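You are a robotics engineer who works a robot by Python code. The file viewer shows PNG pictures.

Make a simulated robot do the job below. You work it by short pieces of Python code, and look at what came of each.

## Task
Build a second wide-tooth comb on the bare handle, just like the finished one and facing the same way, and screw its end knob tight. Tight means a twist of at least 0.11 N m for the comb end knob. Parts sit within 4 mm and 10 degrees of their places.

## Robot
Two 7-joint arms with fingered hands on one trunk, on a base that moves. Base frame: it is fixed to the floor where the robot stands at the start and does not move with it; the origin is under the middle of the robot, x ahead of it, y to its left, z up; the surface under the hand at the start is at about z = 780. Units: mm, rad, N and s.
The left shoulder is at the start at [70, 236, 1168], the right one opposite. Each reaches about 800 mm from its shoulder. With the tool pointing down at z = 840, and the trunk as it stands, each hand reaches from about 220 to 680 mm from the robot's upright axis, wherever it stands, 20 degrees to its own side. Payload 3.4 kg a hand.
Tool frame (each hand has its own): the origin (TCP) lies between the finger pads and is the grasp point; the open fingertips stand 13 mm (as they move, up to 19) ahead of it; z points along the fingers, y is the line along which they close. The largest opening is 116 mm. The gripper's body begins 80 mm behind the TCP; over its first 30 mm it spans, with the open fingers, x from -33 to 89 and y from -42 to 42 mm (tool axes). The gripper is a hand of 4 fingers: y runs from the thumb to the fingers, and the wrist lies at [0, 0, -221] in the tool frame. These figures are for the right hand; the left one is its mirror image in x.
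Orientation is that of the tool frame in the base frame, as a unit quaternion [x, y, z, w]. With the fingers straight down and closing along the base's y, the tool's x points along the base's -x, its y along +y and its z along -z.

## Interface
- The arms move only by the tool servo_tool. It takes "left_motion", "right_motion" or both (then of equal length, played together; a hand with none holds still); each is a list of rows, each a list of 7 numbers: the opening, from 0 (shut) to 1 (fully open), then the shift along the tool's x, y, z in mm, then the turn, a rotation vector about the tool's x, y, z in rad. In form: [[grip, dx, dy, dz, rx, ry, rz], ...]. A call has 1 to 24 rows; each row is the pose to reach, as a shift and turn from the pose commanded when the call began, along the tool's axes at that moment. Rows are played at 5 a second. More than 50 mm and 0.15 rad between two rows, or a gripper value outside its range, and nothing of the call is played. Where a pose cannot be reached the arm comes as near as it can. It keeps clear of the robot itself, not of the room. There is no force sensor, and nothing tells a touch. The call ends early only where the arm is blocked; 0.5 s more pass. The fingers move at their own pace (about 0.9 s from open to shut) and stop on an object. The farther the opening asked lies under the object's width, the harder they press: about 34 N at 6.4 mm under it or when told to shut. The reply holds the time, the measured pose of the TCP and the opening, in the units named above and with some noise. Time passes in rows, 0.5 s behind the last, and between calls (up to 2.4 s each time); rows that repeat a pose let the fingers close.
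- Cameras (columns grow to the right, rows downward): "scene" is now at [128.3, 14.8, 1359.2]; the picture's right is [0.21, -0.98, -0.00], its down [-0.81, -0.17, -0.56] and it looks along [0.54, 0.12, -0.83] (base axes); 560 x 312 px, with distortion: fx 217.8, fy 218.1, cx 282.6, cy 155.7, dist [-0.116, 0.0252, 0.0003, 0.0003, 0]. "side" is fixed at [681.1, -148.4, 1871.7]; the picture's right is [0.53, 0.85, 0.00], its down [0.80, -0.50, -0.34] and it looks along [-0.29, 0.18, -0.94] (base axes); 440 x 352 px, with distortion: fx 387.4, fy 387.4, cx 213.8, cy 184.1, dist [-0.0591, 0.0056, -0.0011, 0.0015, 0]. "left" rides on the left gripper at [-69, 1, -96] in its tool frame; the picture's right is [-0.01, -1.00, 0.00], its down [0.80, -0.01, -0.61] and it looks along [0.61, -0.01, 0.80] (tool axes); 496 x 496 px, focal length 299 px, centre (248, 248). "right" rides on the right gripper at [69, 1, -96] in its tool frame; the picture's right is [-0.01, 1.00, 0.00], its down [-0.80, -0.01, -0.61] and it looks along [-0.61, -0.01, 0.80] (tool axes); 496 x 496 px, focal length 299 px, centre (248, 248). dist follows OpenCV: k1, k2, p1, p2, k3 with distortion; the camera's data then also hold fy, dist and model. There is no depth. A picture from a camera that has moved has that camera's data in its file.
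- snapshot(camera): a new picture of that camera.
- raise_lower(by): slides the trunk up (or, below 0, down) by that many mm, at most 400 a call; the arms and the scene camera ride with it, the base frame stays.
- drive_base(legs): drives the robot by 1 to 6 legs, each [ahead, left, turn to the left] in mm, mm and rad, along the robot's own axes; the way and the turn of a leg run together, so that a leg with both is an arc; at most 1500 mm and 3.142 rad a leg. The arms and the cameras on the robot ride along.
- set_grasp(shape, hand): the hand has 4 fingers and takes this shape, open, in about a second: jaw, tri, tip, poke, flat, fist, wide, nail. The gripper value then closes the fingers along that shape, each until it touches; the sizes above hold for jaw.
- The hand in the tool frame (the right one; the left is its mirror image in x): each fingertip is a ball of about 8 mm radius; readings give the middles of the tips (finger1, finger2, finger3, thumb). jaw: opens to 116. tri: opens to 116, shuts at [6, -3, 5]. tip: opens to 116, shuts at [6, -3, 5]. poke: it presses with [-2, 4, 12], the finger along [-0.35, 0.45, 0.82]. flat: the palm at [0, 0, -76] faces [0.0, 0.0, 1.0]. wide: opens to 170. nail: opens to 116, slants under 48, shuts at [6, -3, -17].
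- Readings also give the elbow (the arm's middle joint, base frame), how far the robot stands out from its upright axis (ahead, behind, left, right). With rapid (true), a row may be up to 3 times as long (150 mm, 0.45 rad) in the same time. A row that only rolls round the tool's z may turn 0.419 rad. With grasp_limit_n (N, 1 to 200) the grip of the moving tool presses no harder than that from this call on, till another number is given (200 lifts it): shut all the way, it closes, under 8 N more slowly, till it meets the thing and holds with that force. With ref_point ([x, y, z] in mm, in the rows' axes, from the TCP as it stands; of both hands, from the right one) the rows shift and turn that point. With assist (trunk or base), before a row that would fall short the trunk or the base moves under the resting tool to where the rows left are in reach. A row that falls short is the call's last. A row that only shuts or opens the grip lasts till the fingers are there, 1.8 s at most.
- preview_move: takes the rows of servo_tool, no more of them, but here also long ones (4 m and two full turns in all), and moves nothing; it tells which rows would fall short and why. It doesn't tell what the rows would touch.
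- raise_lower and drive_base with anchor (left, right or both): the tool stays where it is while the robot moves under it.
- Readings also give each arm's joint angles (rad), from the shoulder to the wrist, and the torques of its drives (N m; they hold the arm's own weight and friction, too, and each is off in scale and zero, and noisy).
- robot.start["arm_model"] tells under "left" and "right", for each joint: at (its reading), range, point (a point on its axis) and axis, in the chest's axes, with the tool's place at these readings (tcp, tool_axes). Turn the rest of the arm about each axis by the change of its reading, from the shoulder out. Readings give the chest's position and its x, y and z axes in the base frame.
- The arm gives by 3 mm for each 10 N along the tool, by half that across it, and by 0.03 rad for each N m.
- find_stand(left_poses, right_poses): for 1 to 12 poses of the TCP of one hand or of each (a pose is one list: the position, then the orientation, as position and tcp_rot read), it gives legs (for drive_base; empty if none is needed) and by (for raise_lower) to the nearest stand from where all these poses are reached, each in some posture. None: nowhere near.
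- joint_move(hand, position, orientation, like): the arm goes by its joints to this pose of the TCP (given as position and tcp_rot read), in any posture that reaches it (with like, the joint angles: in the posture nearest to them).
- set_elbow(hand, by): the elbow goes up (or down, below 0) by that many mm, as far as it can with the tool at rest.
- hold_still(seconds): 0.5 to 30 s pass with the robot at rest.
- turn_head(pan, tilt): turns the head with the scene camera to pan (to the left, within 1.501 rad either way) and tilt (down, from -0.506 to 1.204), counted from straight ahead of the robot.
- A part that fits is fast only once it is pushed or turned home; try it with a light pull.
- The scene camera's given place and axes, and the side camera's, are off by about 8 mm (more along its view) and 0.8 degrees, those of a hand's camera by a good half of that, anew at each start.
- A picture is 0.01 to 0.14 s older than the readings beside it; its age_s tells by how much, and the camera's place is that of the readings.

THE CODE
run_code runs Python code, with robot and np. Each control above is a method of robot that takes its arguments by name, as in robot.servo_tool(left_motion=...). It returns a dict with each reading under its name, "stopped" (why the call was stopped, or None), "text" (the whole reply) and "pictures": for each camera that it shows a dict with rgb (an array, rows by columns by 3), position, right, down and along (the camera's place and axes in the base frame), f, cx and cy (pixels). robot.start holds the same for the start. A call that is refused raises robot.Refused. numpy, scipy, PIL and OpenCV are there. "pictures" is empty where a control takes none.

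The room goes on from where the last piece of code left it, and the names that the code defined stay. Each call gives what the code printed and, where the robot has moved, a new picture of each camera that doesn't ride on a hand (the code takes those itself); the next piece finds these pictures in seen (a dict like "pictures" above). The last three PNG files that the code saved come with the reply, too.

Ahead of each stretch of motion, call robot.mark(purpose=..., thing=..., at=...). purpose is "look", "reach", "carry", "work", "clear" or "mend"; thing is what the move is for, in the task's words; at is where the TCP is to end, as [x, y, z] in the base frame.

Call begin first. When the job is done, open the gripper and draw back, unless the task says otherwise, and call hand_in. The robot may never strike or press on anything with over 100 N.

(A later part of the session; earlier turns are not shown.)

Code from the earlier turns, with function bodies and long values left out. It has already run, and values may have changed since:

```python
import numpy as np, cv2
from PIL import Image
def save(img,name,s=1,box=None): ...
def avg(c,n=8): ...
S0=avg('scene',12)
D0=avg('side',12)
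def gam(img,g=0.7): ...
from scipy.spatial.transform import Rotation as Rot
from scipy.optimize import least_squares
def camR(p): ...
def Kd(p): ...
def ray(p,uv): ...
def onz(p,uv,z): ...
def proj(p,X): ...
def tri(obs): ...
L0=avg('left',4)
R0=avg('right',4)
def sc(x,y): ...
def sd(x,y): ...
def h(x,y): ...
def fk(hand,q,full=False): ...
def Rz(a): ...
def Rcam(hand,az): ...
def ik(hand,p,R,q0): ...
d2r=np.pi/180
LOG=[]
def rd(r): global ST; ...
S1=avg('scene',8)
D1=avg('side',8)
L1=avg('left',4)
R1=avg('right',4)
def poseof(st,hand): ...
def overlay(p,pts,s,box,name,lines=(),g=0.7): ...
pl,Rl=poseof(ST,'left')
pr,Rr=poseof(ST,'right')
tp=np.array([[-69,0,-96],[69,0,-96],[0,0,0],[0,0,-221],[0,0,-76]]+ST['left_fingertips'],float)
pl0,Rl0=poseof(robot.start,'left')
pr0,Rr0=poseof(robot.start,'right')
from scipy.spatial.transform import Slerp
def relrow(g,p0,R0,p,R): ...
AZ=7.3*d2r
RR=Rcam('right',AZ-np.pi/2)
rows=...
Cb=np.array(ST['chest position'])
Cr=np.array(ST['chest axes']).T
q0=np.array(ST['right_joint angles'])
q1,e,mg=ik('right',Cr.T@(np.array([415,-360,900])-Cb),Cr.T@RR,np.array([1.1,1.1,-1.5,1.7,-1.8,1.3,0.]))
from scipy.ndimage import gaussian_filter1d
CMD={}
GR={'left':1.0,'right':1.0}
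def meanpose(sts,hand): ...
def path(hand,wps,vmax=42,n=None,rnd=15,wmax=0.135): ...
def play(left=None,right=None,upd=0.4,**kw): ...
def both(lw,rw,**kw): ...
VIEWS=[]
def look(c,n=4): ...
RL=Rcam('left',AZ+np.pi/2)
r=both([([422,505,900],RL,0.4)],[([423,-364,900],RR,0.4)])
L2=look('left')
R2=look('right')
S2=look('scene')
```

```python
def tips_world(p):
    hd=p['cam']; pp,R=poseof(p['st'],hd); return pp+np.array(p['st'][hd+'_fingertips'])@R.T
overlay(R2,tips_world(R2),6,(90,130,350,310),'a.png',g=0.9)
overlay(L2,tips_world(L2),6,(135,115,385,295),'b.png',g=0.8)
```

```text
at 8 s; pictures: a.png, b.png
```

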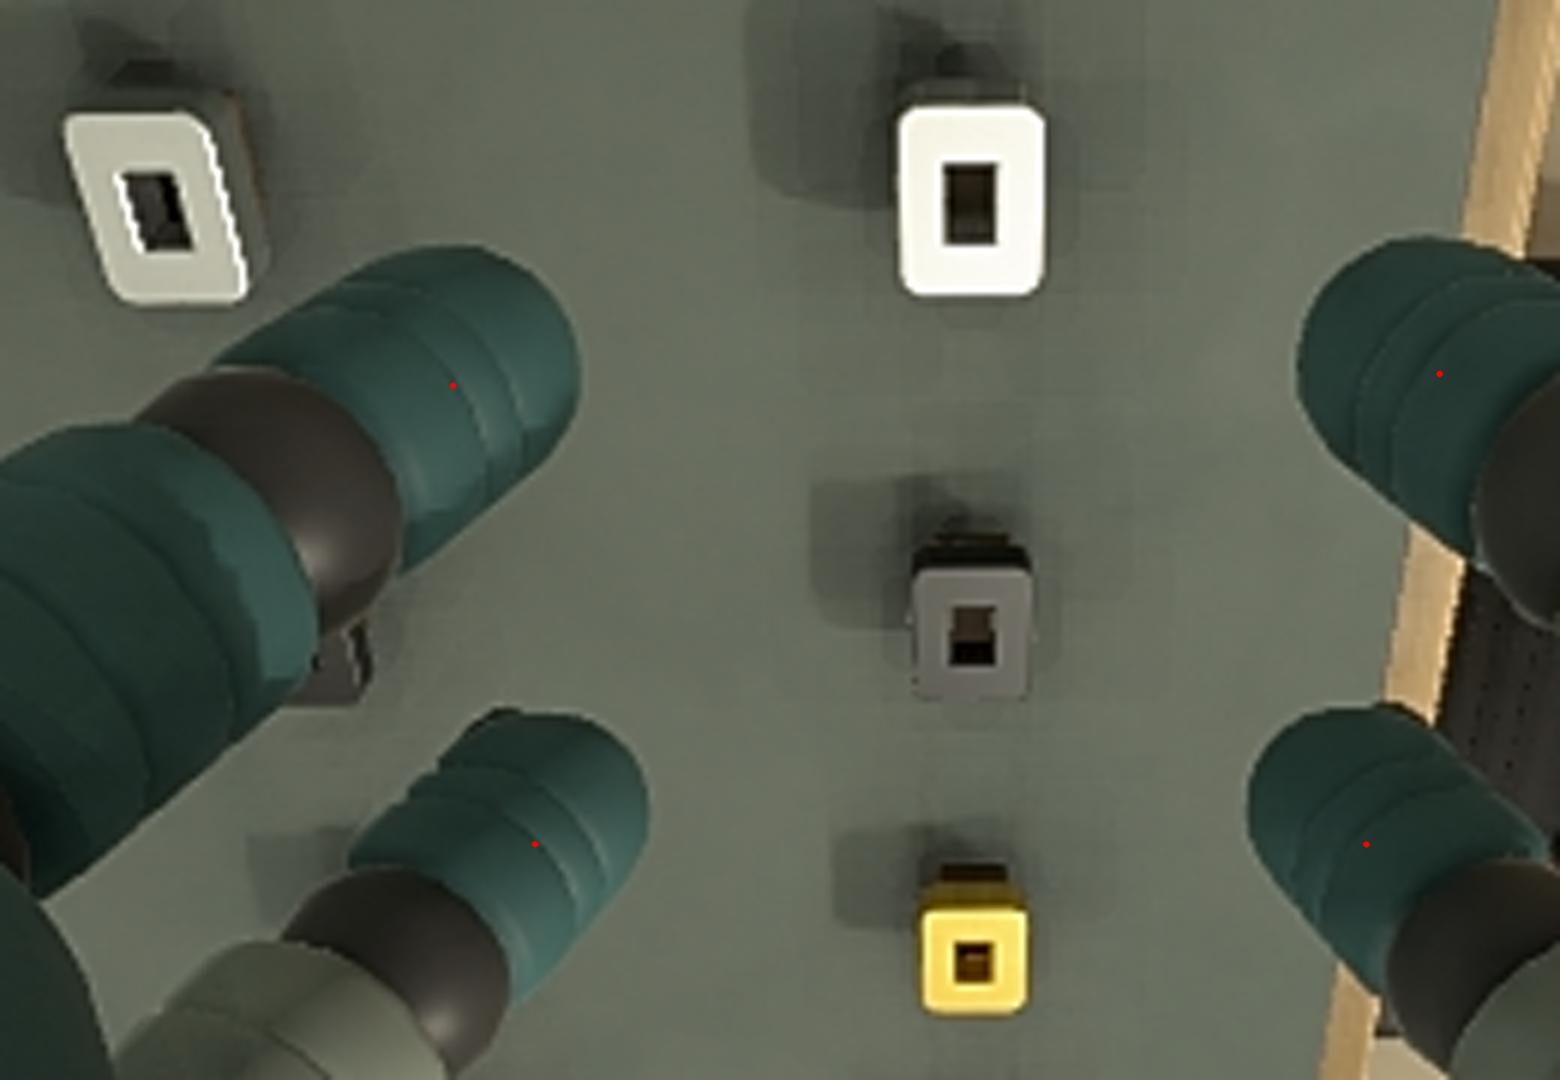

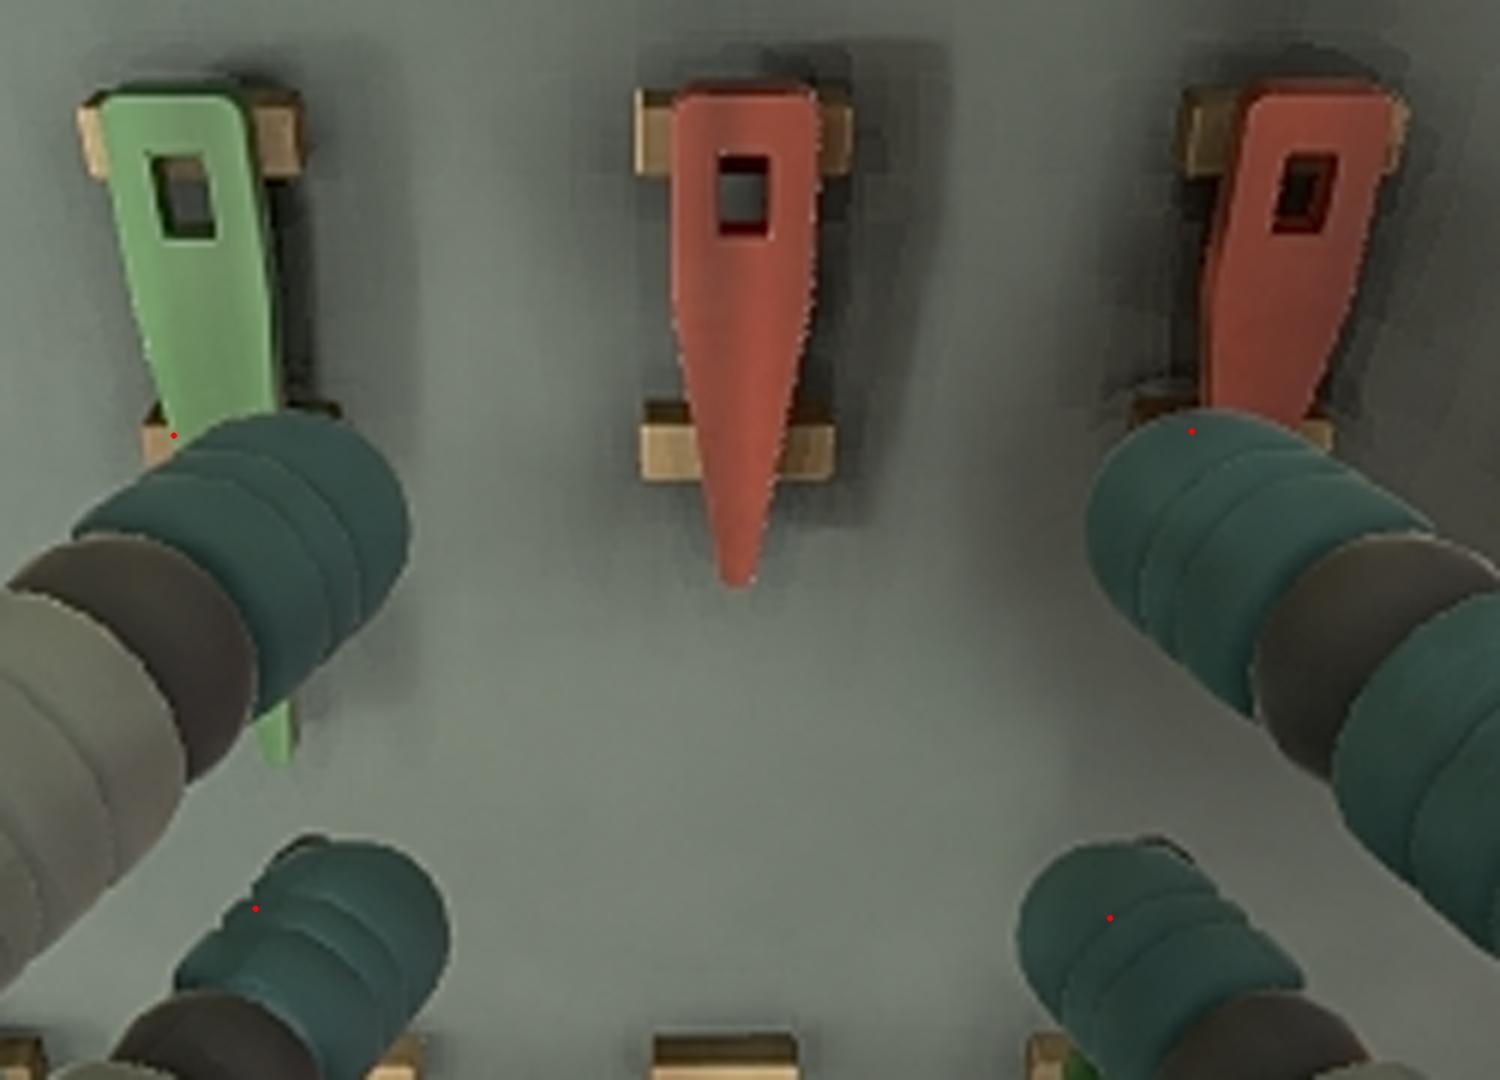

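```python
from scipy.ndimage import map_coordinates
def zz(box,s): return lambda x,y: np.array([box[0]+(x+.5)/s-.5,box[1]+(y+.5)/s-.5])
a=zz((90,130),6); b=zz((135,115),6)
U=np.array([np.cos(AZ),np.sin(AZ),0]); V=np.array([-np.sin(AZ),np.cos(AZ),0]); Z=np.array([0,0,1.])
def uv_(X): return np.array([X@U,X@V])
q=onz(R2,[a(971,104),a(973,295),a(898,200),a(1046,200),a(971,163),a(971,244),a(944,204),a(998,204)],802); print((q-q.mean(0))@np.array([U,V]).T)
q=onz(L2,[b(745,97),b(738,589),b(672,200),b(818,200),b(744,155),b(744,235),b(718,195),b(771,195),b(674,300),b(815,300),b(721,578),b(754,578)],797); print((q-(q[4]+q[5])/2)@np.array([U,V]).T)
def edges(p,uv,nr,r=2.5,sig=None,step=0.25):
    "offset along the normal nr of the strongest colour edge near each uv"
    img=p.setdefault('_f',cv2.GaussianBlur(np.sqrt(p['rgb'].astype(np.float32)*255),(0,0),0.5)*0.5+cv2.GaussianBlur(p['rgb'].astype(np.float32),(0,0),0.5)*0.5) if '_f' not in p else p['_f']
    t=np.arange(-r-0.5,r+0.51,step)
    xy=uv[:,None,:]+t[None,:,None]*nr[:,None,:]
    prof=np.stack([map_coordinates(img[...,k],[xy[...,1],xy[...,0]],order=1,mode='nearest') for k in range(3)],-1)
    k=int(round(0.5/step))
    g=np.linalg.norm(prof[:,2*k:]-prof[:,:-2*k],axis=-1); tt=t[k:-k]
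    g=gaussian_filter1d(g,1.2,axis=1,mode='nearest')
    w=np.exp(-0.5*(tt/(sig or r))**2)
    pk=np.zeros_like(g,bool); pk[:,1:-1]=(g[:,1:-1]>=g[:,:-2])&(g[:,1:-1]>g[:,2:])
    i=np.argmax(g*w*pk,1); ok=pk[np.arange(len(i)),i]; i=np.clip(i,1,len(tt)-2); n=np.arange(len(i))
    den=g[n,i-1]-2*g[n,i]+g[n,i+1]; d=np.where(den<-1e-6,0.5*(g[n,i-1]-g[n,i+1])/np.minimum(den,-1e-6),0)
    ins=(uv.min(1)>2)&(uv[:,0]<img.shape[1]-3)&(uv[:,1]<img.shape[0]-3)
    return tt[i]+d*step,g[n,i]*ok*ins
def arcpts(p,c,rad,a0,a1,r=4):
    an=np.linspace(a0,a1,25)*d2r; nr=np.c_[np.cos(an),np.sin(an)]; c=np.array(c,float)
    for it in range(4):
        o,g=edges(p,c+rad*nr,nr,r); P_=c+(rad+o)[:,None]*nr
        s=least_squares(lambda x:(np.linalg.norm(P_-x[:2],axis=1)-x[2])*(g>3),np.r_[c,rad],loss='cauchy',f_scale=0.3)
        c=s.x[:2];rad=s.x[2]; r=2
    return P_[(np.abs(s.fun)<0.7)&(g>3)],c,rad
ARC=[]
for p,lst in [(R2,[(a(455,372),21,-110,30,3),(a(1425,362),21,150,290,0),(a(555,805),16,-80,30,2),(a(1345,800),16,150,270,1)]),(L2,[(b(290,525),20,-110,30,0),(b(1205,525),20,150,290,3),(b(360,932),15,-90,30,1),(b(1110,932),15,150,270,2)])]:
    for c,rad,a0,a1,k in lst:
        P_,c,rad=arcpts(p,c,rad,a0,a1); ARC.append((p,k,P_)); 
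        print(p['cam'],k,c,round(rad,2),len(P_),proj(p,tips_world(p)[k]),round(8*299/np.linalg.norm(tips_world(p)[k]-p['position']),2))
```

```text
[[  0.05 -11.14]
 [ -0.17  11.14]
 [  8.28  -0.37]
 [ -8.39  -0.26]
 [  0.06  -4.57]
 [  0.06   4.89]
 [  3.1    0.13]
 [ -2.99   0.17]]
[[ -0.14  10.58]
 [  0.4  -50.31]
 [ -7.99  -0.51]
 [  8.24  -0.48]
 [ -0.1    4.44]
 [  0.1   -4.44]
 [ -2.89   0.05]
 [  3.     0.06]
 [ -7.77 -12.03]
 [  8.45 -12.  ]
 [ -1.8  -48.7 ]
 [  2.4  -48.69]]
right 3 [164.48 192.07] 21.76 25 [165.02 193.79] 20.18
right 0 [327.43 190.75] 21.74 25 [329.45 191.82] 20.29
right 2 [181.28 264.8 ] 16.5 25 [178.7  270.21] 17.18
right 1 [313.95 264.16] 16.71 25 [317.24 270.24] 17.16
left 0 [182.71 202.79] 19.97 24 [163.48 187.1 ] 20.53
left 3 [335.78 202.6 ] 20.28 25 [333.13 186.42] 20.52
left 1 [193.6  270.62] 15.92 25 [177.11 265.99] 17.49
left 2 [319.37 270.51] 15.43 25 [319.51 267.56] 17.61
at 8 s; pictures: none, as the robot has not moved
```

```python
# nominal hand-eye from the given data
NOM={}
for hd in ('left','right'):
    Ts=[];Rs=[]
    for p in VIEWS:
        if p['cam']==hd:
            pp,R=poseof(p['st'],hd); Ts.append(R.T@(p['position']-pp)); Rs.append(camR(p)@R)
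    NOM[hd]=(np.mean(Ts,0),Rot.from_matrix(Rs).mean().as_matrix()); print(hd,np.array(Ts),NOM[hd][1].round(4).tolist())
CAL={c:np.zeros(6) for c in ('left','right','scene','side')}
for p in VIEWS:
    p['pos0']=np.array(p['position']); p['R0']=Rot.from_matrix(camR(p)).as_matrix()
def campose(p,cal=None,dv=None):
    cal=CAL[p['cam']] if cal is None else cal
    dv=p.get('dv',np.zeros(6)) if dv is None else dv
    R=Rot.from_rotvec(cal[3:]).as_matrix()@p['R0']; pos=p['pos0']+p['R0'].T@cal[:3]
    piv=np.array(p['st'][p['cam']+'_position']) if p['cam'] in NOM else pos
    dR=Rot.from_rotvec(dv[3:]).as_matrix()
    return piv+dv[:3]+dR@(pos-piv),R@dR.T
def apply(p):
    p['position'],R=campose(p); p['right'],p['down'],p['along']=R; return p
def look(c,n=4):
    p=avg(c,n); p['st']=ST; p['cam']=c; p['pos0']=np.array(p['position']); p['R0']=Rot.from_matrix(camR(p)).as_matrix(); VIEWS.append(p); return apply(p)
def pj(p,pos,R,X):
    Xc=(X-pos)@R.T; n=Xc[:,:2]/Xc[:,2:]
    if 'dist' in p:
        k1,k2,p1,p2,k3=p['dist']; r2=(n**2).sum(1,keepdims=True); x,y=n[:,:1],n[:,1:]
        n=n*(1+k1*r2+k2*r2*r2)+np.c_[2*p1*x*y+p2*(r2+2*x*x),p1*(r2+2*y*y)+2*p2*x*y]
    return n*[p['f'],p.get('fy',p['f'])]+[p['cx'],p['cy']]
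def addobs(p,f,d,sig):
    for k,v in d.items(): p.setdefault('obs',{})[k]=(f(*v),sig)
addobs(R0,h,dict(n1=(745,228),n2=(654,242),n3=(564,255),n4=(476,266),n5=(390,281),f1=(733,354),f2=(652,366),f3=(572,376),f4=(494,384),f5=(418,397)),.5)
addobs(R1,h,dict(n1=(476,18),n2=(366,18),n3=(258,20),n4=(152,21),n5=(38,21),f1=(479,196),f2=(386,198),f3=(293,199),f4=(202,198),f5=(105,202),N3=(851,29),N2=(837,84),F3=(546,251),F4=(706,250),F1=(698,288),F2=(545,290)),.5)
addobs(R2,h,dict(n5=(503,327),n4=(504,471),n3=(504,580),n2=(504,663),n1=(505,729),f5=(232,330),f2=(331,664),f1=(350,729)),.5)
addobs(L0,h,dict(f1=(675,63),f2=(781,48),f3=(891,31),n1=(666,226),n2=(759,216),n3=(853,204),n4=(946,190),A=(99,259),B=(209,246),G1=(8,329),N1=(190,234),N2=(346,214),N3=(355,253),N4=(207,274)),.5)
addobs(L1,h,dict(f1=(914,261),n2=(940,379),A=(361,342),B=(466,344),G1=(254,388),G2=(179,110),G3=(26,311),r1=(207,217),r2=(263,218),r4=(283,309),r3=(232,308),r5=(64,383),r6=(112,384),N1=(449,332),N2=(593,332),N3=(589,364),N4=(450,364),F1=(705,153),F2=(876,154),F3=(864,199),F4=(696,198),rod=(519,432)),.5)
addobs(L2,h,dict(A=(359,699),B=(374,773),G2=(639,605),G3=(332,295),Ra=(518,295),Rb=(704,294),D=(703,793),r1=(512,586),r2=(510,636),r4=(393,636),r5=(151,276),r6=(186,377),N4=(345,753),N1=(384,753),N2=(401,830),N3=(366,831)),.5)
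addobs(S0,sc,dict(f1=(1011,417),f2=(1093,421),f3=(1170,425),f4=(1246,430),f5=(1325,431),n1=(1023,531),n2=(1110,535),n3=(1195,539),n4=(1277,543),n5=(1361,544),A=(466,465),B=(573,470),C=(540,172),D=(662,240),G1=(337,496),G2=(409,291),G3=(186,408),Ra=(215,343),Rb=(245,284),r1=(388,355),r2=(433,358),r3=(365,422),r4=(411,426),r5=(155,480),r6=(200,484),rod=(594,213),knob=(841,186)),.5)
s3=zz((0,0),3)
addobs(S1,s3,dict(f1=(1259,662),f2=(1324,673),f3=(1388,683),f4=(1451,693),f5=(1518,703),n1=(1271,767),n2=(1341,778),n3=(1411,789),n4=(1480,801),n5=(1559,813),A=(812,655),B=(899,670),C=(865,398),D=(965,470),G1=(704,673),G2=(762,494),G3=(577,574),Ra=(603,520),Rb=(626,470),r1=(744,549),r2=(781,556),r3=(724,607),r4=(763,615),r5=(550,634),r6=(587,644),rod=(988,494),knob=(1117,440)),.6)
addobs(D0,sd,dict(A=(484,365),B=(382,440),C=(857,727),D=(607,756),G1=(552,234),G2=(767,452),G3=(794,170),Ra=(868,236),Rb=(941,303),r1=(694,379),r2=(649,416),r3=(622,307),r4=(576,342),r5=(723,105),r6=(681,139),knob=(479,1027),f1=(37,858),rod=(454,385),F1=(325,771),F2=(173,893),F3=(143,860),F4=(295,737),N4=(381,411),N3=(240,520),N2=(266,552),N1=(408,442)),.5)
PTS={}
def BA(views=None,verbose=True,extra=None):
    vs=[p for p in (views or VIEWS) if p.get('obs')]
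    cnt={}
    for p in vs:
        for k in p['obs']: cnt[k]=cnt.get(k,0)+1
    names=[k for k in cnt if cnt[k]>1]
    for k in names:
        if k not in PTS: PTS[k]=tri([(p,p['obs'][k][0]) for p in vs if k in p['obs']])[0]
    cams=list(CAL); ix={k:i for i,k in enumerate(names)}
    dat=[([ix[k] for k in p['obs'] if k in ix],np.array([p['obs'][k][0] for k in p['obs'] if k in ix]).reshape(-1,2),np.array([p['obs'][k][1] for k in p['obs'] if k in ix])) for p in vs]
    sc_=np.array([1,1,1,.002,.002,.002])
    x0=np.r_[np.concatenate([CAL[c]/sc_ for c in cams]),np.concatenate([p.get('dv',np.zeros(6))/sc_ for p in vs]),np.concatenate([PTS[k] for k in names])]
    nv=len(vs)
    def unpack(x): return {c:x[6*i:6*i+6]*sc_ for i,c in enumerate(cams)},x[24:24+6*nv].reshape(-1,6)*sc_,x[24+6*nv:].reshape(-1,3)
    def f(x,split=False):
        cal,dv,X=unpack(x); res=[]
        for p,d,(ii,uv,sg) in zip(vs,dv,dat):
            r=((pj(p,*campose(p,cal[p['cam']],d),X[ii])-uv)/sg[:,None])
            res.append(r*sg[:,None] if split else (r/np.sqrt(np.sqrt(1+(r/2)**2))).ravel())
        if split: return res
        for c in cams: res.append(cal[c]/(np.r_[[5]*3,[.008]*3] if c in NOM else np.r_[[9]*3,[.014]*3]))
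        res.append((dv/np.r_[[.6]*3,[.0015]*3]).ravel())
        if extra: res.append(extra(cal,{k:X[i] for k,i in ix.items()}))
        return np.concatenate(res)
    s=least_squares(f,x0,max_nfev=25)
    cal,dv,X=unpack(s.x); CAL.update(cal)
    for p,d in zip(vs,dv): p['dv']=d
    for k in names: PTS[k]=X[ix[k]]
    for p in VIEWS: apply(p)
    cov=np.linalg.inv(s.jac.T@s.jac); sdv=np.sqrt(np.diag(cov))
    if verbose:
        for i,c in enumerate(cams): print(c,cal[c][:3],cal[c][3:]*1000,'+-',sdv[6*i:6*i+3])
        for p,d,r in zip(vs,dv,f(s.x,True)): print(p['cam'],len(r),'rms %.2f'%np.sqrt((r**2).mean()),'dv',d[:3],d[3:]*1000)
    return sdv
BA()
for k in PTS: print(k,PTS[k])
def handeye(hd):
    t,R=NOM[hd]; return t+R.T@CAL[hd][:3],Rot.from_rotvec(CAL[hd][3:]).as_matrix()@R
for hd in NOM: print(hd,handeye(hd)[0])
for p,k,P_ in ARC: print(p['cam'],k,proj(p,tips_world(p)[k]))
```

```text
left [[-67.61  -0.47 -96.14]
 [-69.54   1.08 -94.54]
 [-67.45   0.81 -95.7 ]] [[-0.009, -1.0, -0.0007], [0.7951, -0.0067, -0.6064], [0.6064, -0.006, 0.7951]]
right [[ 68.71   0.73 -96.24]
 [ 69.27   0.03 -96.37]
 [ 70.7    0.41 -96.29]] [[-0.0092, 1.0, 0.0004], [-0.7958, -0.0071, -0.6055], [-0.6055, -0.0059, 0.7958]]
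left [-5.44 -2.96 -8.34] [ 0.46 -0.82 -6.18] +- [1.31 2.27 2.6 ]
right [ 1.26  0.39 -0.47] [-9.05  2.3  -0.46] +- [1.4  2.31 2.69]
scene [-5.64  3.97  2.34] [-16.6    4.58 -11.36] +- [1.93 3.53 2.77]
side [ 2.7   2.87 13.79] [ 1.68  2.8  -5.04] +- [4.89 5.11 4.01]
scene 27 rms 0.39 dv [ 0.04  0.06 -0.04] [ 0.27 -0.   -0.26]
side 26 rms 0.27 dv [-0.    0.02 -0.06] [-0.05  0.01 -0.04]
left 14 rms 0.25 dv [ 0.41  0.86 -0.21] [ 1.63 -0.86 -0.37]
right 10 rms 0.27 dv [0.17 0.07 0.19] [ 0.28 -0.51 -0.26]
scene 27 rms 0.35 dv [-0.05 -0.04  0.02] [-0.1  -0.18  0.18]
left 22 rms 0.21 dv [-0.34 -0.9   0.46] [-2.05  1.11 -0.42]
right 16 rms 0.21 dv [-0.08 -0.14  0.35] [-0.55  0.2   1.15]
left 16 rms 0.16 dv [-0.08  0.14 -0.18] [0.45 0.11 0.67]
right 8 rms 0.19 dv [-0.06 -0.07 -0.53] [-0.57  0.1  -0.97]
f1 [ 477.36 -110.35  801.32]
f2 [ 485.04 -169.71  801.91]
f3 [ 492.86 -229.27  802.  ]
f4 [ 500.22 -288.62  799.14]
f5 [ 508.77 -348.23  804.1 ]
n1 [ 388.55 -121.33  801.1 ]
n2 [ 395.99 -181.16  801.54]
n3 [ 403.66 -240.72  801.83]
n4 [ 411.12 -299.75  800.2 ]
n5 [ 418.85 -360.    804.39]
A [364.79 270.48 795.49]
B [374.2  191.03 797.05]
C [660.82 319.86 793.98]
D [599.06 188.92 796.23]
G1 [316.92 353.22 801.76]
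G2 [501.11 375.74 803.72]
G3 [360.44 507.96 803.26]
Ra [421.27 515.98 804.52]
Rb [481.64 524.01 805.12]
r1 [440.15 372.02 795.  ]
r2 [444.48 334.85 794.82]
r3 [379.4  362.98 797.04]
r4 [383.18 326.94 794.52]
r5 [298.89 504.07 795.67]
r6 [303.25 466.89 794.85]
rod [ 430.59  165.92 1010.45]
knob [681.96  42.79 806.39]
F1 [520.29  51.85 789.72]
F2 [534.27 -57.07 790.57]
F3 [508.37 -61.48 791.93]
F4 [494.32  48.85 790.02]
N4 [353.64 201.07 790.13]
N3 [367.92  92.18 790.39]
N2 [393.55  95.4  790.08]
N1 [379.82 204.55 790.41]
left [ -75.57    5.98 -100.29]
right [ 69.53   1.65 -96.91]
right 3 [162.39 196.73]
right 0 [326.37 194.47]
right 2 [176.55 272.98]
right 1 [315.1  272.86]
left 0 [182.81 199.6 ]
left 3 [340.55 198.13]
left 1 [192.82 271.85]
left 2 [326.91 272.61]
at 8 s; pictures: none, as the robot has not moved
```

```python
def alltips(st):
    return np.concatenate([poseof(st,hd)[0]+np.array(st[hd+'_fingertips'])@poseof(st,hd)[1].T for hd in ('left','right')])
def balls(p,X,r=8):
    out=[]
    for x in X:
        v=x-p['position']; v/=np.linalg.norm(v); e1=np.cross(v,[0.3,0.5,0.1]); e1/=np.linalg.norm(e1); e2=np.cross(v,e1); an=np.linspace(0,2*np.pi,33)
        out.append(x+r*(np.outer(np.cos(an),e1)+np.outer(np.sin(an),e2)))
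    return out
overlay(S1,[],5,(280,70,560,175),'a.png',balls(S1,alltips(S1['st'])))
overlay(S2,[],12,(155,120,245,190),'b.png',balls(S2,alltips(S2['st'])))
overlay(D1,[],7,(130,140,310,260),'c.png',balls(D1,alltips(D1['st'])))
```

```text
at 8 s; pictures: a.png, b.png, c.png
```

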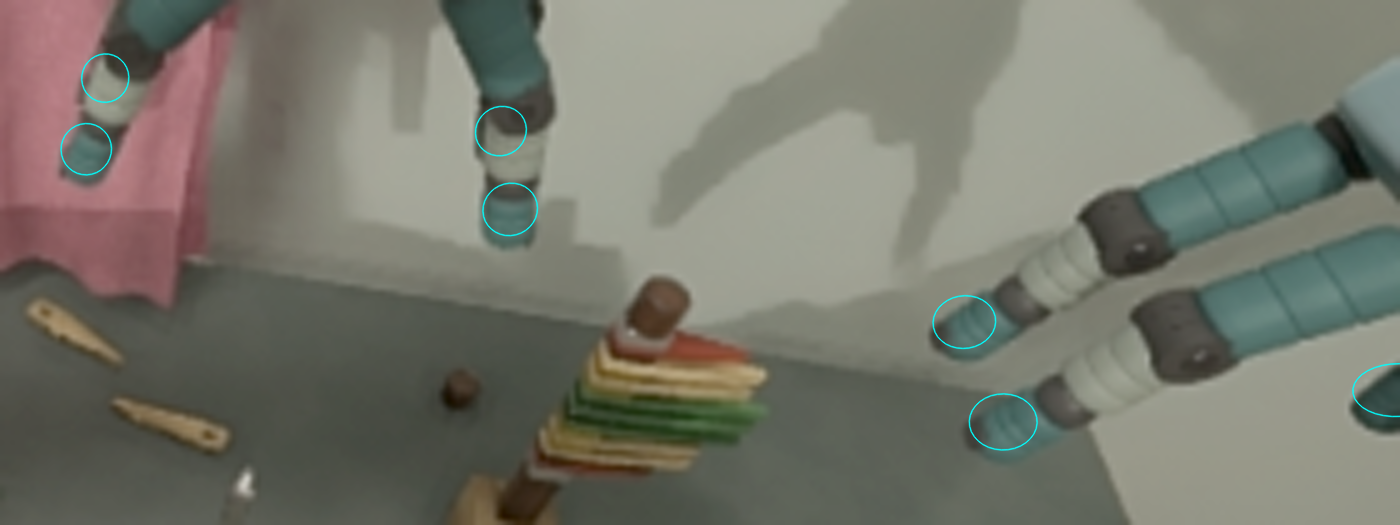

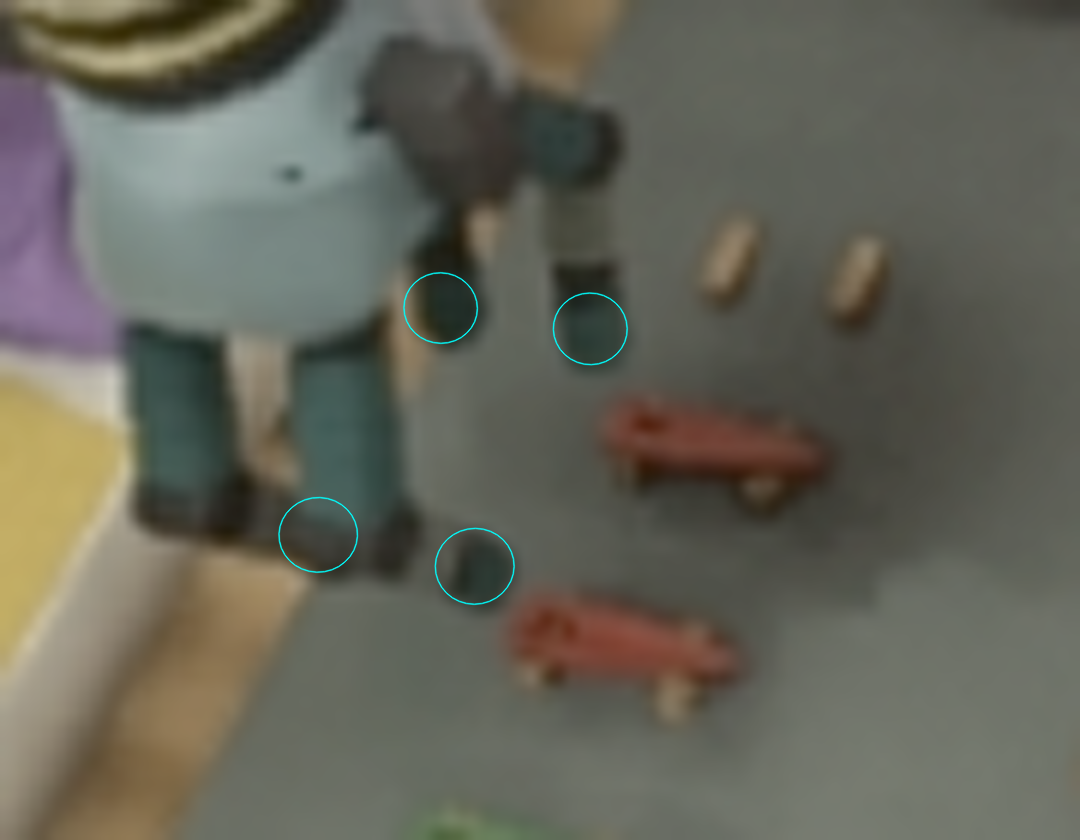

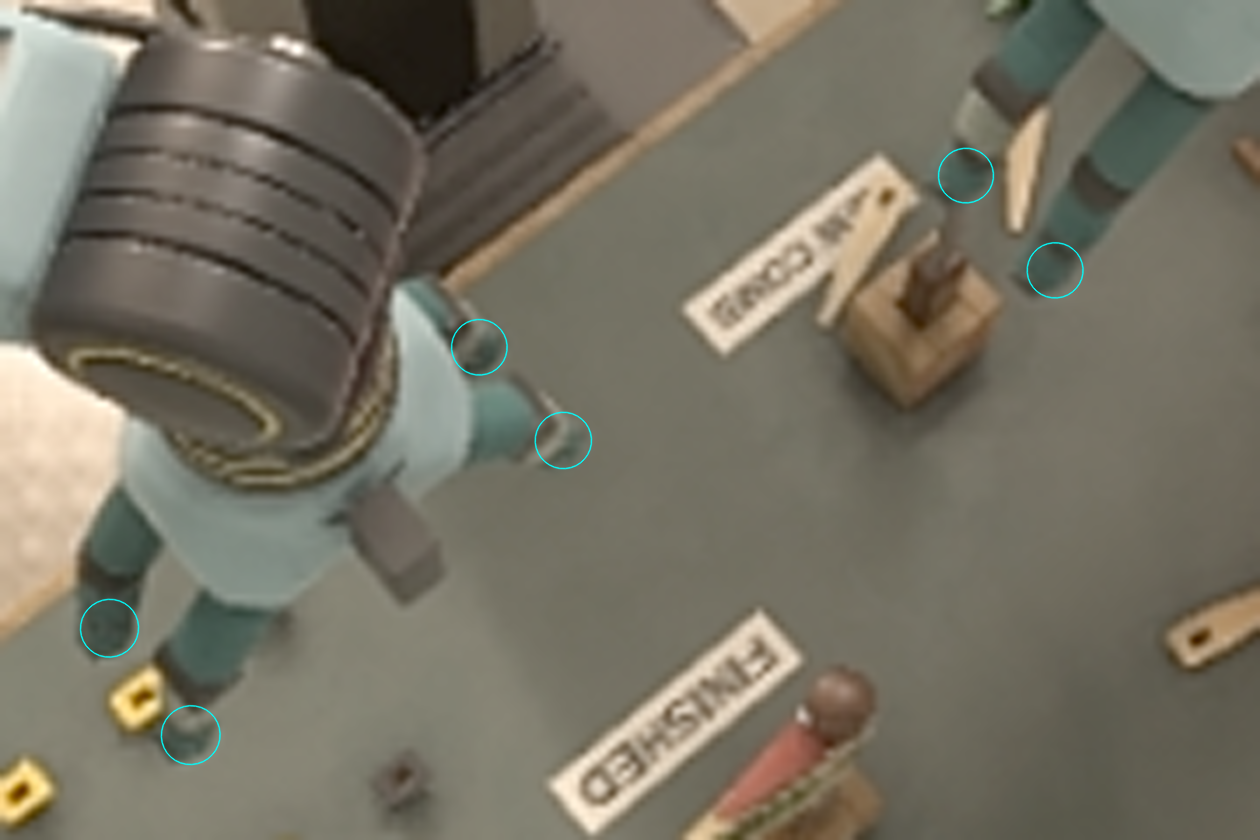

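```python
ARC=ARC[:8]
for p,lst in [(R1,[(h(145,392),24,-140,0,3),(h(845,385),24,180,320,0),(h(205,538),19,-130,0,2),(h(787,533),19,180,290,1)]),(L1,[(h(190,412),22,-140,0,0),(h(847,413),22,180,320,3),(h(242,545),17,-100,0,1),(h(790,547),17,180,290,2)])]:
    for c,rad,a0,a1,k in lst:
        P_,c,rad=arcpts(p,c,rad,a0,a1); ARC.append((p,k,P_))
        print(p['cam'],k,c,round(rad,2),len(P_),proj(p,tips_world(p)[k]))
def arcres(cal,rad=8,dz=0):
    out=[]
    for p,k,P_ in ARC:
        hd=p['cam']; t,R=NOM[hd]; c=cal[hd]; t=t+R.T@c[:3]; R=Rot.from_rotvec(c[3:]).as_matrix()@R
        v=np.c_[(P_-248)/299.1,np.ones(len(P_))]@R; v/=np.linalg.norm(v,axis=1,keepdims=True)
        d=np.array(p['st'][hd+'_fingertips'][k])+[0,0,dz]-t
        out.append(np.linalg.norm(np.cross(v,d),axis=1)-rad)
    return out
NOM['left']=(np.array([-69.,1,-96]),NOM['left'][1]); NOM['right']=(np.array([69.,1,-96]),NOM['right'][1])
# average the two noisy reports of each hand pose (TCP reading and camera data)
def fuse(p):
    hd=p['cam']; pp,R=poseof(p['st'],hd); t,Rc=NOM[hd]
    if 'raw' not in p: p['raw']=(p['pos0'].copy(),p['R0'].copy())
    R2_=p['raw'][1].T@Rc; p2=p['raw'][0]-R2_@t
    Rm=Rot.from_matrix([R,R2_]).mean().as_matrix(); pm=(pp+p2)/2
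    p['tool']=(pm,Rm); p['pos0']=pm+Rm@t; p['R0']=Rc@Rm.T
    return p2-pp,Rot.from_matrix(R2_@R.T).as_rotvec()*1000
for p in VIEWS:
    if p['cam'] in NOM: print(p['cam'],*fuse(p))
s5=zz((280,70),5); s12=zz((155,120),12)
FIX=[(S1,alltips(S1['st'])[1],s5(85,158)),(S1,alltips(S1['st'])[2],s5(509,219)),(S1,alltips(S1['st'])[5],s5(963,331)),(S1,alltips(S1['st'])[4],s5(1001,432)),(S2,alltips(S2['st'])[2],s12(593,333)),(S2,alltips(S2['st'])[3],s12(450,315))]
def extra(cal,X):
    r=[x[::3]/1.0 for x in arcres(cal)]
    for p,x,u in FIX: r.append((pj(p,*campose(p,cal[p['cam']]),x[None])[0]-u)/1.0)
    return np.concatenate(r)
BA(extra=extra)
for k in ['n5','n4','n3','f5','Ra','A','F1','N1','rod']: print(k,PTS[k])
for hd in NOM: print(hd,handeye(hd)[0])
for (p,k,P_),r in zip(ARC,arcres(CAL)): print(p['cam'],k,r[::4])
for p,x,u in FIX: print(proj(p,x)-u)
```

```text
right 3 [ 71.89 197.8 ] 26.62 21 [ 70.97 193.19]
right 0 [421.92 194.3 ] 26.73 21 [421.15 190.14]
right 2 [104.77 266.78] 18.17 24 [100.94 271.08]
right 1 [390.82 264.75] 18.12 25 [395.65 267.06]
left 0 [ 94.8  205.26] 22.8 24 [ 92.86 200.58]
left 3 [422.36 206.69] 23.68 23 [428.92 203.08]
left 1 [120.33 271.33] 16.84 25 [117.19 275.1 ]
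left 2 [392.56 271.7 ] 16.99 25 [399.37 275.77]
left [-1.36 -1.72  0.12] [-1.13 -0.29  2.03]
right [-0.01 -0.57  0.02] [-1.63  3.13 -2.02]
left [ 0.44  0.53 -1.44] [ 3.56  0.76 -0.68]
right [-0.07 -0.94  0.43] [ 0.65 -0.77 -0.02]
left [ 0.52 -1.5  -0.31] [ 0.31 -2.47 -1.36]
right [ 0.53 -1.43  0.45] [2.13 1.36 2.04]
left [ -3.99  -3.02 -12.34] [ 4.79  0.75 -5.68] +- [0.34 0.33 0.44]
right [ 0.09  1.37 -4.35] [-4.3   1.05 -0.11] +- [0.38 0.33 0.46]
scene [-5.41  0.71 -0.25] [-14.81   6.01 -10.57] +- [1.28 1.72 0.8 ]
side [2.36 3.9  9.9 ] [ 0.1   2.14 -5.38] +- [4.68 4.98 2.97]
scene 27 rms 0.39 dv [ 0.08 -0.14  0.16] [-0.21 -0.48 -0.57]
side 26 rms 0.28 dv [ 0.01  0.01 -0.05] [-0.04  0.02 -0.05]
left 14 rms 0.26 dv [ 0.07  0.58 -0.08] [ 0.83 -0.19  0.73]
right 10 rms 0.28 dv [0.07 0.16 0.02] [ 0.51 -0.13 -0.64]
scene 27 rms 0.36 dv [-0.07 -0.19  0.28] [-0.4  -0.47 -0.19]
left 22 rms 0.20 dv [-0.18 -0.09  0.36] [-0.7   0.58 -1.3 ]
right 16 rms 0.22 dv [0.09 0.08 0.41] [-0.19 -0.11  0.76]
left 16 rms 0.18 dv [-0.05 -0.3  -0.45] [0.71 0.1  0.91]
right 8 rms 0.19 dv [-0.02 -0.11 -0.64] [-0.86  0.04 -0.62]
n5 [ 419.73 -359.94  807.99]
n4 [ 411.93 -299.62  803.94]
n3 [ 404.44 -240.6   805.78]
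f5 [ 509.66 -348.18  807.8 ]
Ra [421.91 517.57 806.43]
A [365.28 270.73 798.85]
F1 [521.05  51.77 794.1 ]
N1 [380.42 204.51 794.05]
rod [ 431.72  165.62 1013.82]
left [ -78.85    5.09 -103.98]
right [  70.54    1.11 -100.29]
right 3 [-0.17 -0.39 -0.42 -0.47 -0.5  -0.37 -0.43]
right 0 [ 0.03 -0.07 -0.34 -0.44 -0.69 -0.75 -0.5 ]
right 2 [ 0.4   0.44  0.52  0.53  0.25  0.17 -0.09]
right 1 [-0.19  0.1   0.38  0.61  0.76  0.76  0.63]
left 0 [-0.1  -0.02 -0.12 -0.03 -0.    0.06]
left 3 [-0.12 -0.29 -0.52 -0.15 -0.41 -0.43 -0.29]
left 1 [ 0.15  0.3   0.22  0.21  0.12  0.11 -0.03]
left 2 [0.35 0.5  0.68 0.95 0.97 1.02 0.48]
right 3 [ 0.22 -0.45 -0.55 -0.5  -0.36 -0.42]
right 0 [-1.05 -0.78 -0.66 -0.22  0.05  0.88]
right 2 [0.59 0.56 0.84 0.5  0.51 0.19]
right 1 [ 0.26  0.12  0.14  0.05 -0.11 -0.16 -0.44]
left 0 [-0.59 -1.22 -1.16 -1.06 -0.94 -0.49]
left 3 [-0.35 -0.49 -0.49 -0.41 -0.53 -0.2 ]
left 1 [0.31 0.42 0.39 0.22 0.19 0.03 0.01]
left 2 [-0.39 -0.3   0.16  0.36  0.53  0.74  0.63]
[0.09 0.35]
[-0.56  0.23]
[-1.21  0.3 ]
[-1.29  0.09]
[0.35 0.43]
[-0.15  0.18]
at 8 s; pictures: none, as the robot has not moved
```

```python
def polysamp(poly,step=1.0,closed=True,trim=0.0):
    poly=np.array(poly,float); P_=[];T_=[]
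    for i in range(len(poly) if closed else len(poly)-1):
        a_,b_=poly[i],poly[(i+1)%len(poly)]; L=np.linalg.norm(b_-a_); t=(b_-a_)/L
        n=max(2,int((L-2*trim)/step)+1)
        for s in np.linspace(trim,L-trim,n): P_.append(a_+s*t);T_.append(t)
    return np.array(P_),np.array(T_)
def seg(a_,b_,n):
    a_=np.array(a_,float);b_=np.array(b_,float); t=(b_-a_)/np.linalg.norm(b_-a_)
    return np.linspace(a_,b_,n),np.tile(t,(n,1))
DIM=dict(L=22.,W=16.,hl=9.,hw=6.,red=50.,wood=67.,green=83.,tw=4.)
def shape(kind,D=None):
    "top-face outline, x along the tooth from the hole's middle toward the tip"
    D=D or DIM; L,W,hl,hw=D['L']/2,D['W']/2,D['hl']/2,D['hw']/2
    S=[seg((-hl+.8,hw),(hl-.8,hw),7),seg((-hl+.8,-hw),(hl-.8,-hw),7),seg((hl,-hw+.8),(hl,hw-.8),6),seg((-hl,-hw+.8),(-hl,hw-.8),6),
       seg((-L+3,W),(L-3,W),12),seg((-L+3,-W),(L-3,-W),12),seg((-L,-W+3),(-L,W-3),10)]
    if kind in('red','wood','green'):
        T=D[kind]; t=D['tw']/2
        S+=[seg((L+2,W+(t-W)*2/(T-L)),(T-2,t+(W-t)*2/(T-L)),24),seg((L+2,-W-(t-W)*2/(T-L)),(T-2,-t-(W-t)*2/(T-L)),24),seg((T,-.7),(T,.7),3)]
    else: S+=[seg((L,-W+3),(L,W-3),10)]
    P_=np.concatenate([s[0] for s in S]);T_=np.concatenate([s[1] for s in S])
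    return np.c_[P_,np.zeros(len(P_))],np.c_[T_,np.zeros(len(P_))]
def place(x,P_):
    return x[:3]+P_@(Rz(x[3])@Rot.from_rotvec([x[4],x[5],0]).as_matrix()).T
def fitpart(views,kind,x0,sig=(5,5,.01,.2,1e-4,1e-4),free=(),radii=(5,3,2,1.5,1.5),mask=None):
    "x = top-face hole middle (3), heading of the tip, roll, pitch"
    x0=np.array(list(x0)+[0]*(6-len(x0)),float); sig=np.array(sig,float); y=np.zeros(6+len(free))
    def mod(y):
        D=dict(DIM)
        for k,v in zip(free,y[6:]): D[k]=D[k]+v
        return x0+y[:6]*sig,D
    for r in radii:
        x,D=mod(y); P_,T_=shape(kind,D); obs=[]
        for p in views:
            pos,R=np.array(p['position']),camR(p)
            u=pj(p,pos,R,place(x,P_)); t=pj(p,pos,R,place(x,P_+.1*T_))-u; t/=np.linalg.norm(t,axis=1,keepdims=True); nr=np.c_[-t[:,1],t[:,0]]
            o,g=edges(p,u,nr,r); w=np.clip((g-3)/8,0,1)
            if mask is not None: w=w*mask(p,u,P_)
            obs.append((p,pos,R,u+o[:,None]*nr,nr,w))
        def f(y,raw=False):
            x,D=mod(y); X=place(x,shape(kind,D)[0])
            e=np.concatenate([((pj(p,pos,R,X)-q)*nr).sum(1)*w for p,pos,R,q,nr,w in obs])
            if raw: return e
            c=max(0.35,r/5); e=np.sign(e)*c*np.sqrt(np.log1p((e/c)**2))
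            return np.r_[e/0.6,y[:6],y[6:]/5]
        y=least_squares(f,y,max_nfev=15).x
    x,D=mod(y); e=f(y,True); w=np.concatenate([o[5] for o in obs])
    return x,dict(D={k:round(D[k],2) for k in free},inl=round(float(((np.abs(e)<0.6)&(w>.3)).mean()),2),med=round(float(np.median(np.abs(e[w>.3]))),2))
def outline(kind,x,dz=0):
    L,W,hl,hw=DIM['L']/2,DIM['W']/2,DIM['hl']/2,DIM['hw']/2
    o=[(-L,W),(L,W)]+([(DIM[kind],DIM['tw']/2),(DIM[kind],-DIM['tw']/2)] if kind in DIM else [])+[(L,-W),(-L,-W),(-L,W)]
    return [place(np.array(x),np.c_[np.array(q),np.full(len(q),dz)]) for q in (o,[(-hl,hw),(hl,hw),(hl,-hw),(-hl,-hw),(-hl,hw)])]
def boxat(p,X,w,hh=None):
    u=proj(p,np.array(X,float)); hh=hh or w; H,W=p['rgb'].shape[:2]
    x0=int(np.clip(u[0]-w/2,0,W-w)); y0=int(np.clip(u[1]-hh/2,0,H-hh)); return (x0,y0,x0+w,y0+hh)
TH=AZ-np.pi/2
xs,i=fitpart([R2],'white',[*PTS['n5'],TH],free=('L','W','hl','hw')); print(xs,xs[3]/d2r,i)
xt,i=fitpart([L2],'red',[*PTS['Ra'],TH],free=('L','W','hl','hw','red','tw')); print(xt,xt[3]/d2r,i)
q=onz(L2,[b(650,97),b(650,175),b(660,423),b(660,480),b(636,130),b(850,130)],800); print((q-xt[:3])@np.array([U,-V]).T)
for k in ('G3','G2'):
    x,i=fitpart([L1],'green',[*PTS[k],TH],free=('green','tw')); print(k,x,x[3]/d2r,i)
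x,i=fitpart([L0,L1,L2],'wood',[*PTS['A'],-40*d2r],sig=(3,3,2,.2,1e-4,1e-4),free=('wood','tw')); print(x,x[3]/d2r,i)
im1=overlay(R2,[],8,boxat(R2,xs[:3],60,100),None,outline('white',xs)); im2=overlay(L2,[],8,boxat(L2,xt[:3]-20*V,60,100),None,outline('red',xt))
Image.fromarray(np.hstack([im1,im2])).save('a.png')
```

```text
[ 419.7  -359.84  807.99   -1.44   -0.     -0.  ] -82.71106976264575 {'D': {'L': np.float64(21.5), 'W': np.float64(16.01), 'hl': np.float64(9.46), 'hw': np.float64(5.79)}, 'inl': 1.0, 'med': 0.11}
[421.83 517.52 806.43  -1.44   0.    -0.  ] -82.6356969356534 {'D': {'L': np.float64(21.47), 'W': np.float64(16.18), 'hl': np.float64(8.74), 'hw': np.float64(5.64), 'red': np.float64(49.72), 'tw': np.float64(3.91)}, 'inl': 0.92, 'med': 0.13}
[[-10.28  -8.73]
 [-10.38  -0.19]
 [ -9.51  30.2 ]
 [ -9.58  37.98]
 [-11.88  -5.18]
 [ 11.94  -5.12]]
G3 [359.99 509.92 805.54  -1.44   0.    -0.  ] -82.78325838232136 {'D': {'green': np.float64(77.88), 'tw': np.float64(3.66)}, 'inl': 0.99, 'med': 0.17}
G2 [502.3  376.   806.1   -1.44  -0.    -0.  ] -82.74162185510137 {'D': {'green': np.float64(77.64), 'tw': np.float64(4.28)}, 'inl': 0.84, 'med': 0.24}
[365.78 270.59 799.23  -0.69  -0.    -0.  ] -39.715188704519264 {'D': {'wood': np.float64(63.92), 'tw': np.float64(4.15)}, 'inl': 0.97, 'med': 0.11}
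at 8 s; pictures: a.png
```

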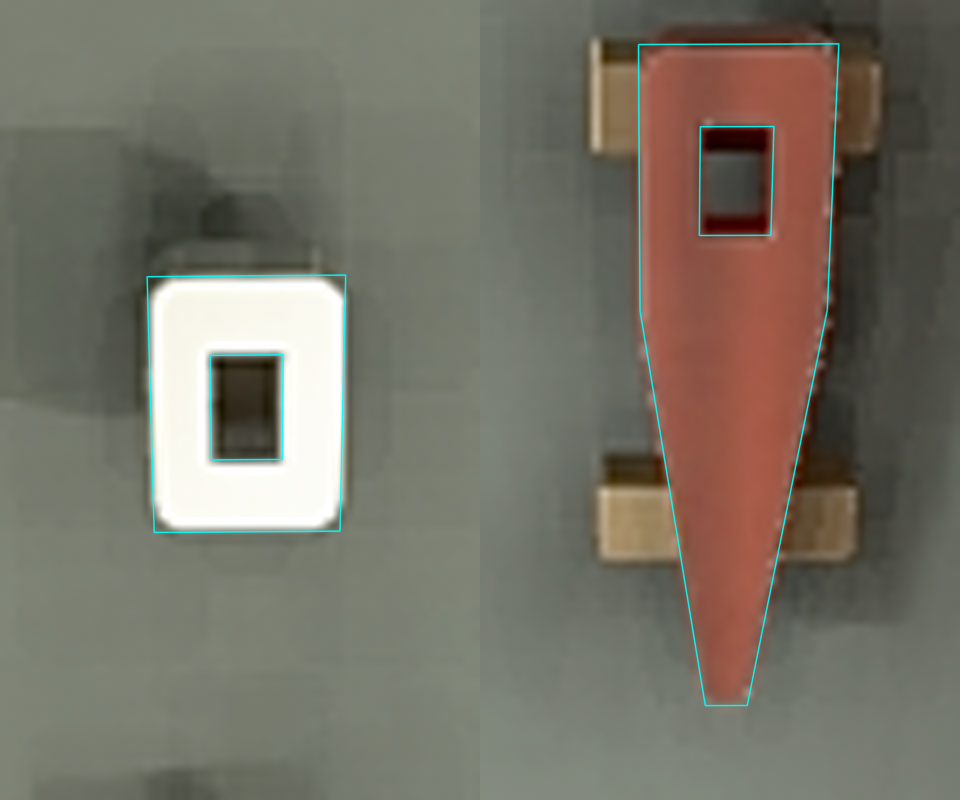

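```python
DIM.update(L=21.6,W=16.,hl=9.2,hw=5.8,red=49.8,wood=63.9,green=77.8,tw=4.)
print('basket',tri([(S1,s3(415,650)),(D0,(341,68))]))
_look=look
def look(c,n=4):
    p=_look(c,n)
    if c in NOM: fuse(p); apply(p)
    return p
gp=lambda mm: mm/116.
pR=xs[:3]+19*V; pL=xt[:3]-28.5*V
robot.mark(purpose='reach',thing='white spacer and red tooth',at=[float(pR[0]),float(pR[1]),808.])
r=both([([pL[0],pL[1],830],RL,gp(28))],[([pR[0],pR[1],830],RR,gp(28))])
print(ST['left_fingertips'],ST['right_fingertips'])
L3=look('left');R3=look('right')
xs3,i=fitpart([R3],'white',xs,sig=(3,3,3,.1,1e-4,1e-4)); print(xs3,i)
xt3,i=fitpart([L3],'red',xt,sig=(3,3,3,.1,1e-4,1e-4)); print(xt3,i)
overlay(R3,[],4,(100,100,400,360),'a.png',outline('white',xs3)+balls(R3,tips_world(R3)),g=.9); overlay(L3,[],4,(100,100,400,360),'b.png',outline('red',xt3)+balls(L3,tips_world(L3)),g=.8)
```

```text
basket (array([238.27, 610.8 , 818.21]), [array([-1.6, -0.6]), array([-1. ,  1.1])])
left at [425.7 490.2 830.2] err [0.25 0.95 0.2 ] mrad [-1. -4.  4.] open 22.3
right at [ 417.8 -342.7  830.2] err [ 0.51 -1.7   0.2 ] mrad [ 0. -3. -0.] open 22.7
[[-18.9, 11.9, 1.9], [18.8, 11.4, 2.1], [19.3, -11.9, 2.1], [-19.3, -16.5, 2.9]] [[18.8, 12.2, 1.2], [-18.6, 12.0, 1.0], [-19.2, -12.2, 0.8], [18.7, -17.2, 2.8]]
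[ 419.95 -359.97  806.71   -1.44   -0.      0.  ] {'D': {}, 'inl': 0.86, 'med': 0.11}
[422.46 518.07 806.57  -1.44   0.     0.  ] {'D': {}, 'inl': 0.77, 'med': 0.16}
at 9 s; pictures: scene, side, a.png, b.png
```

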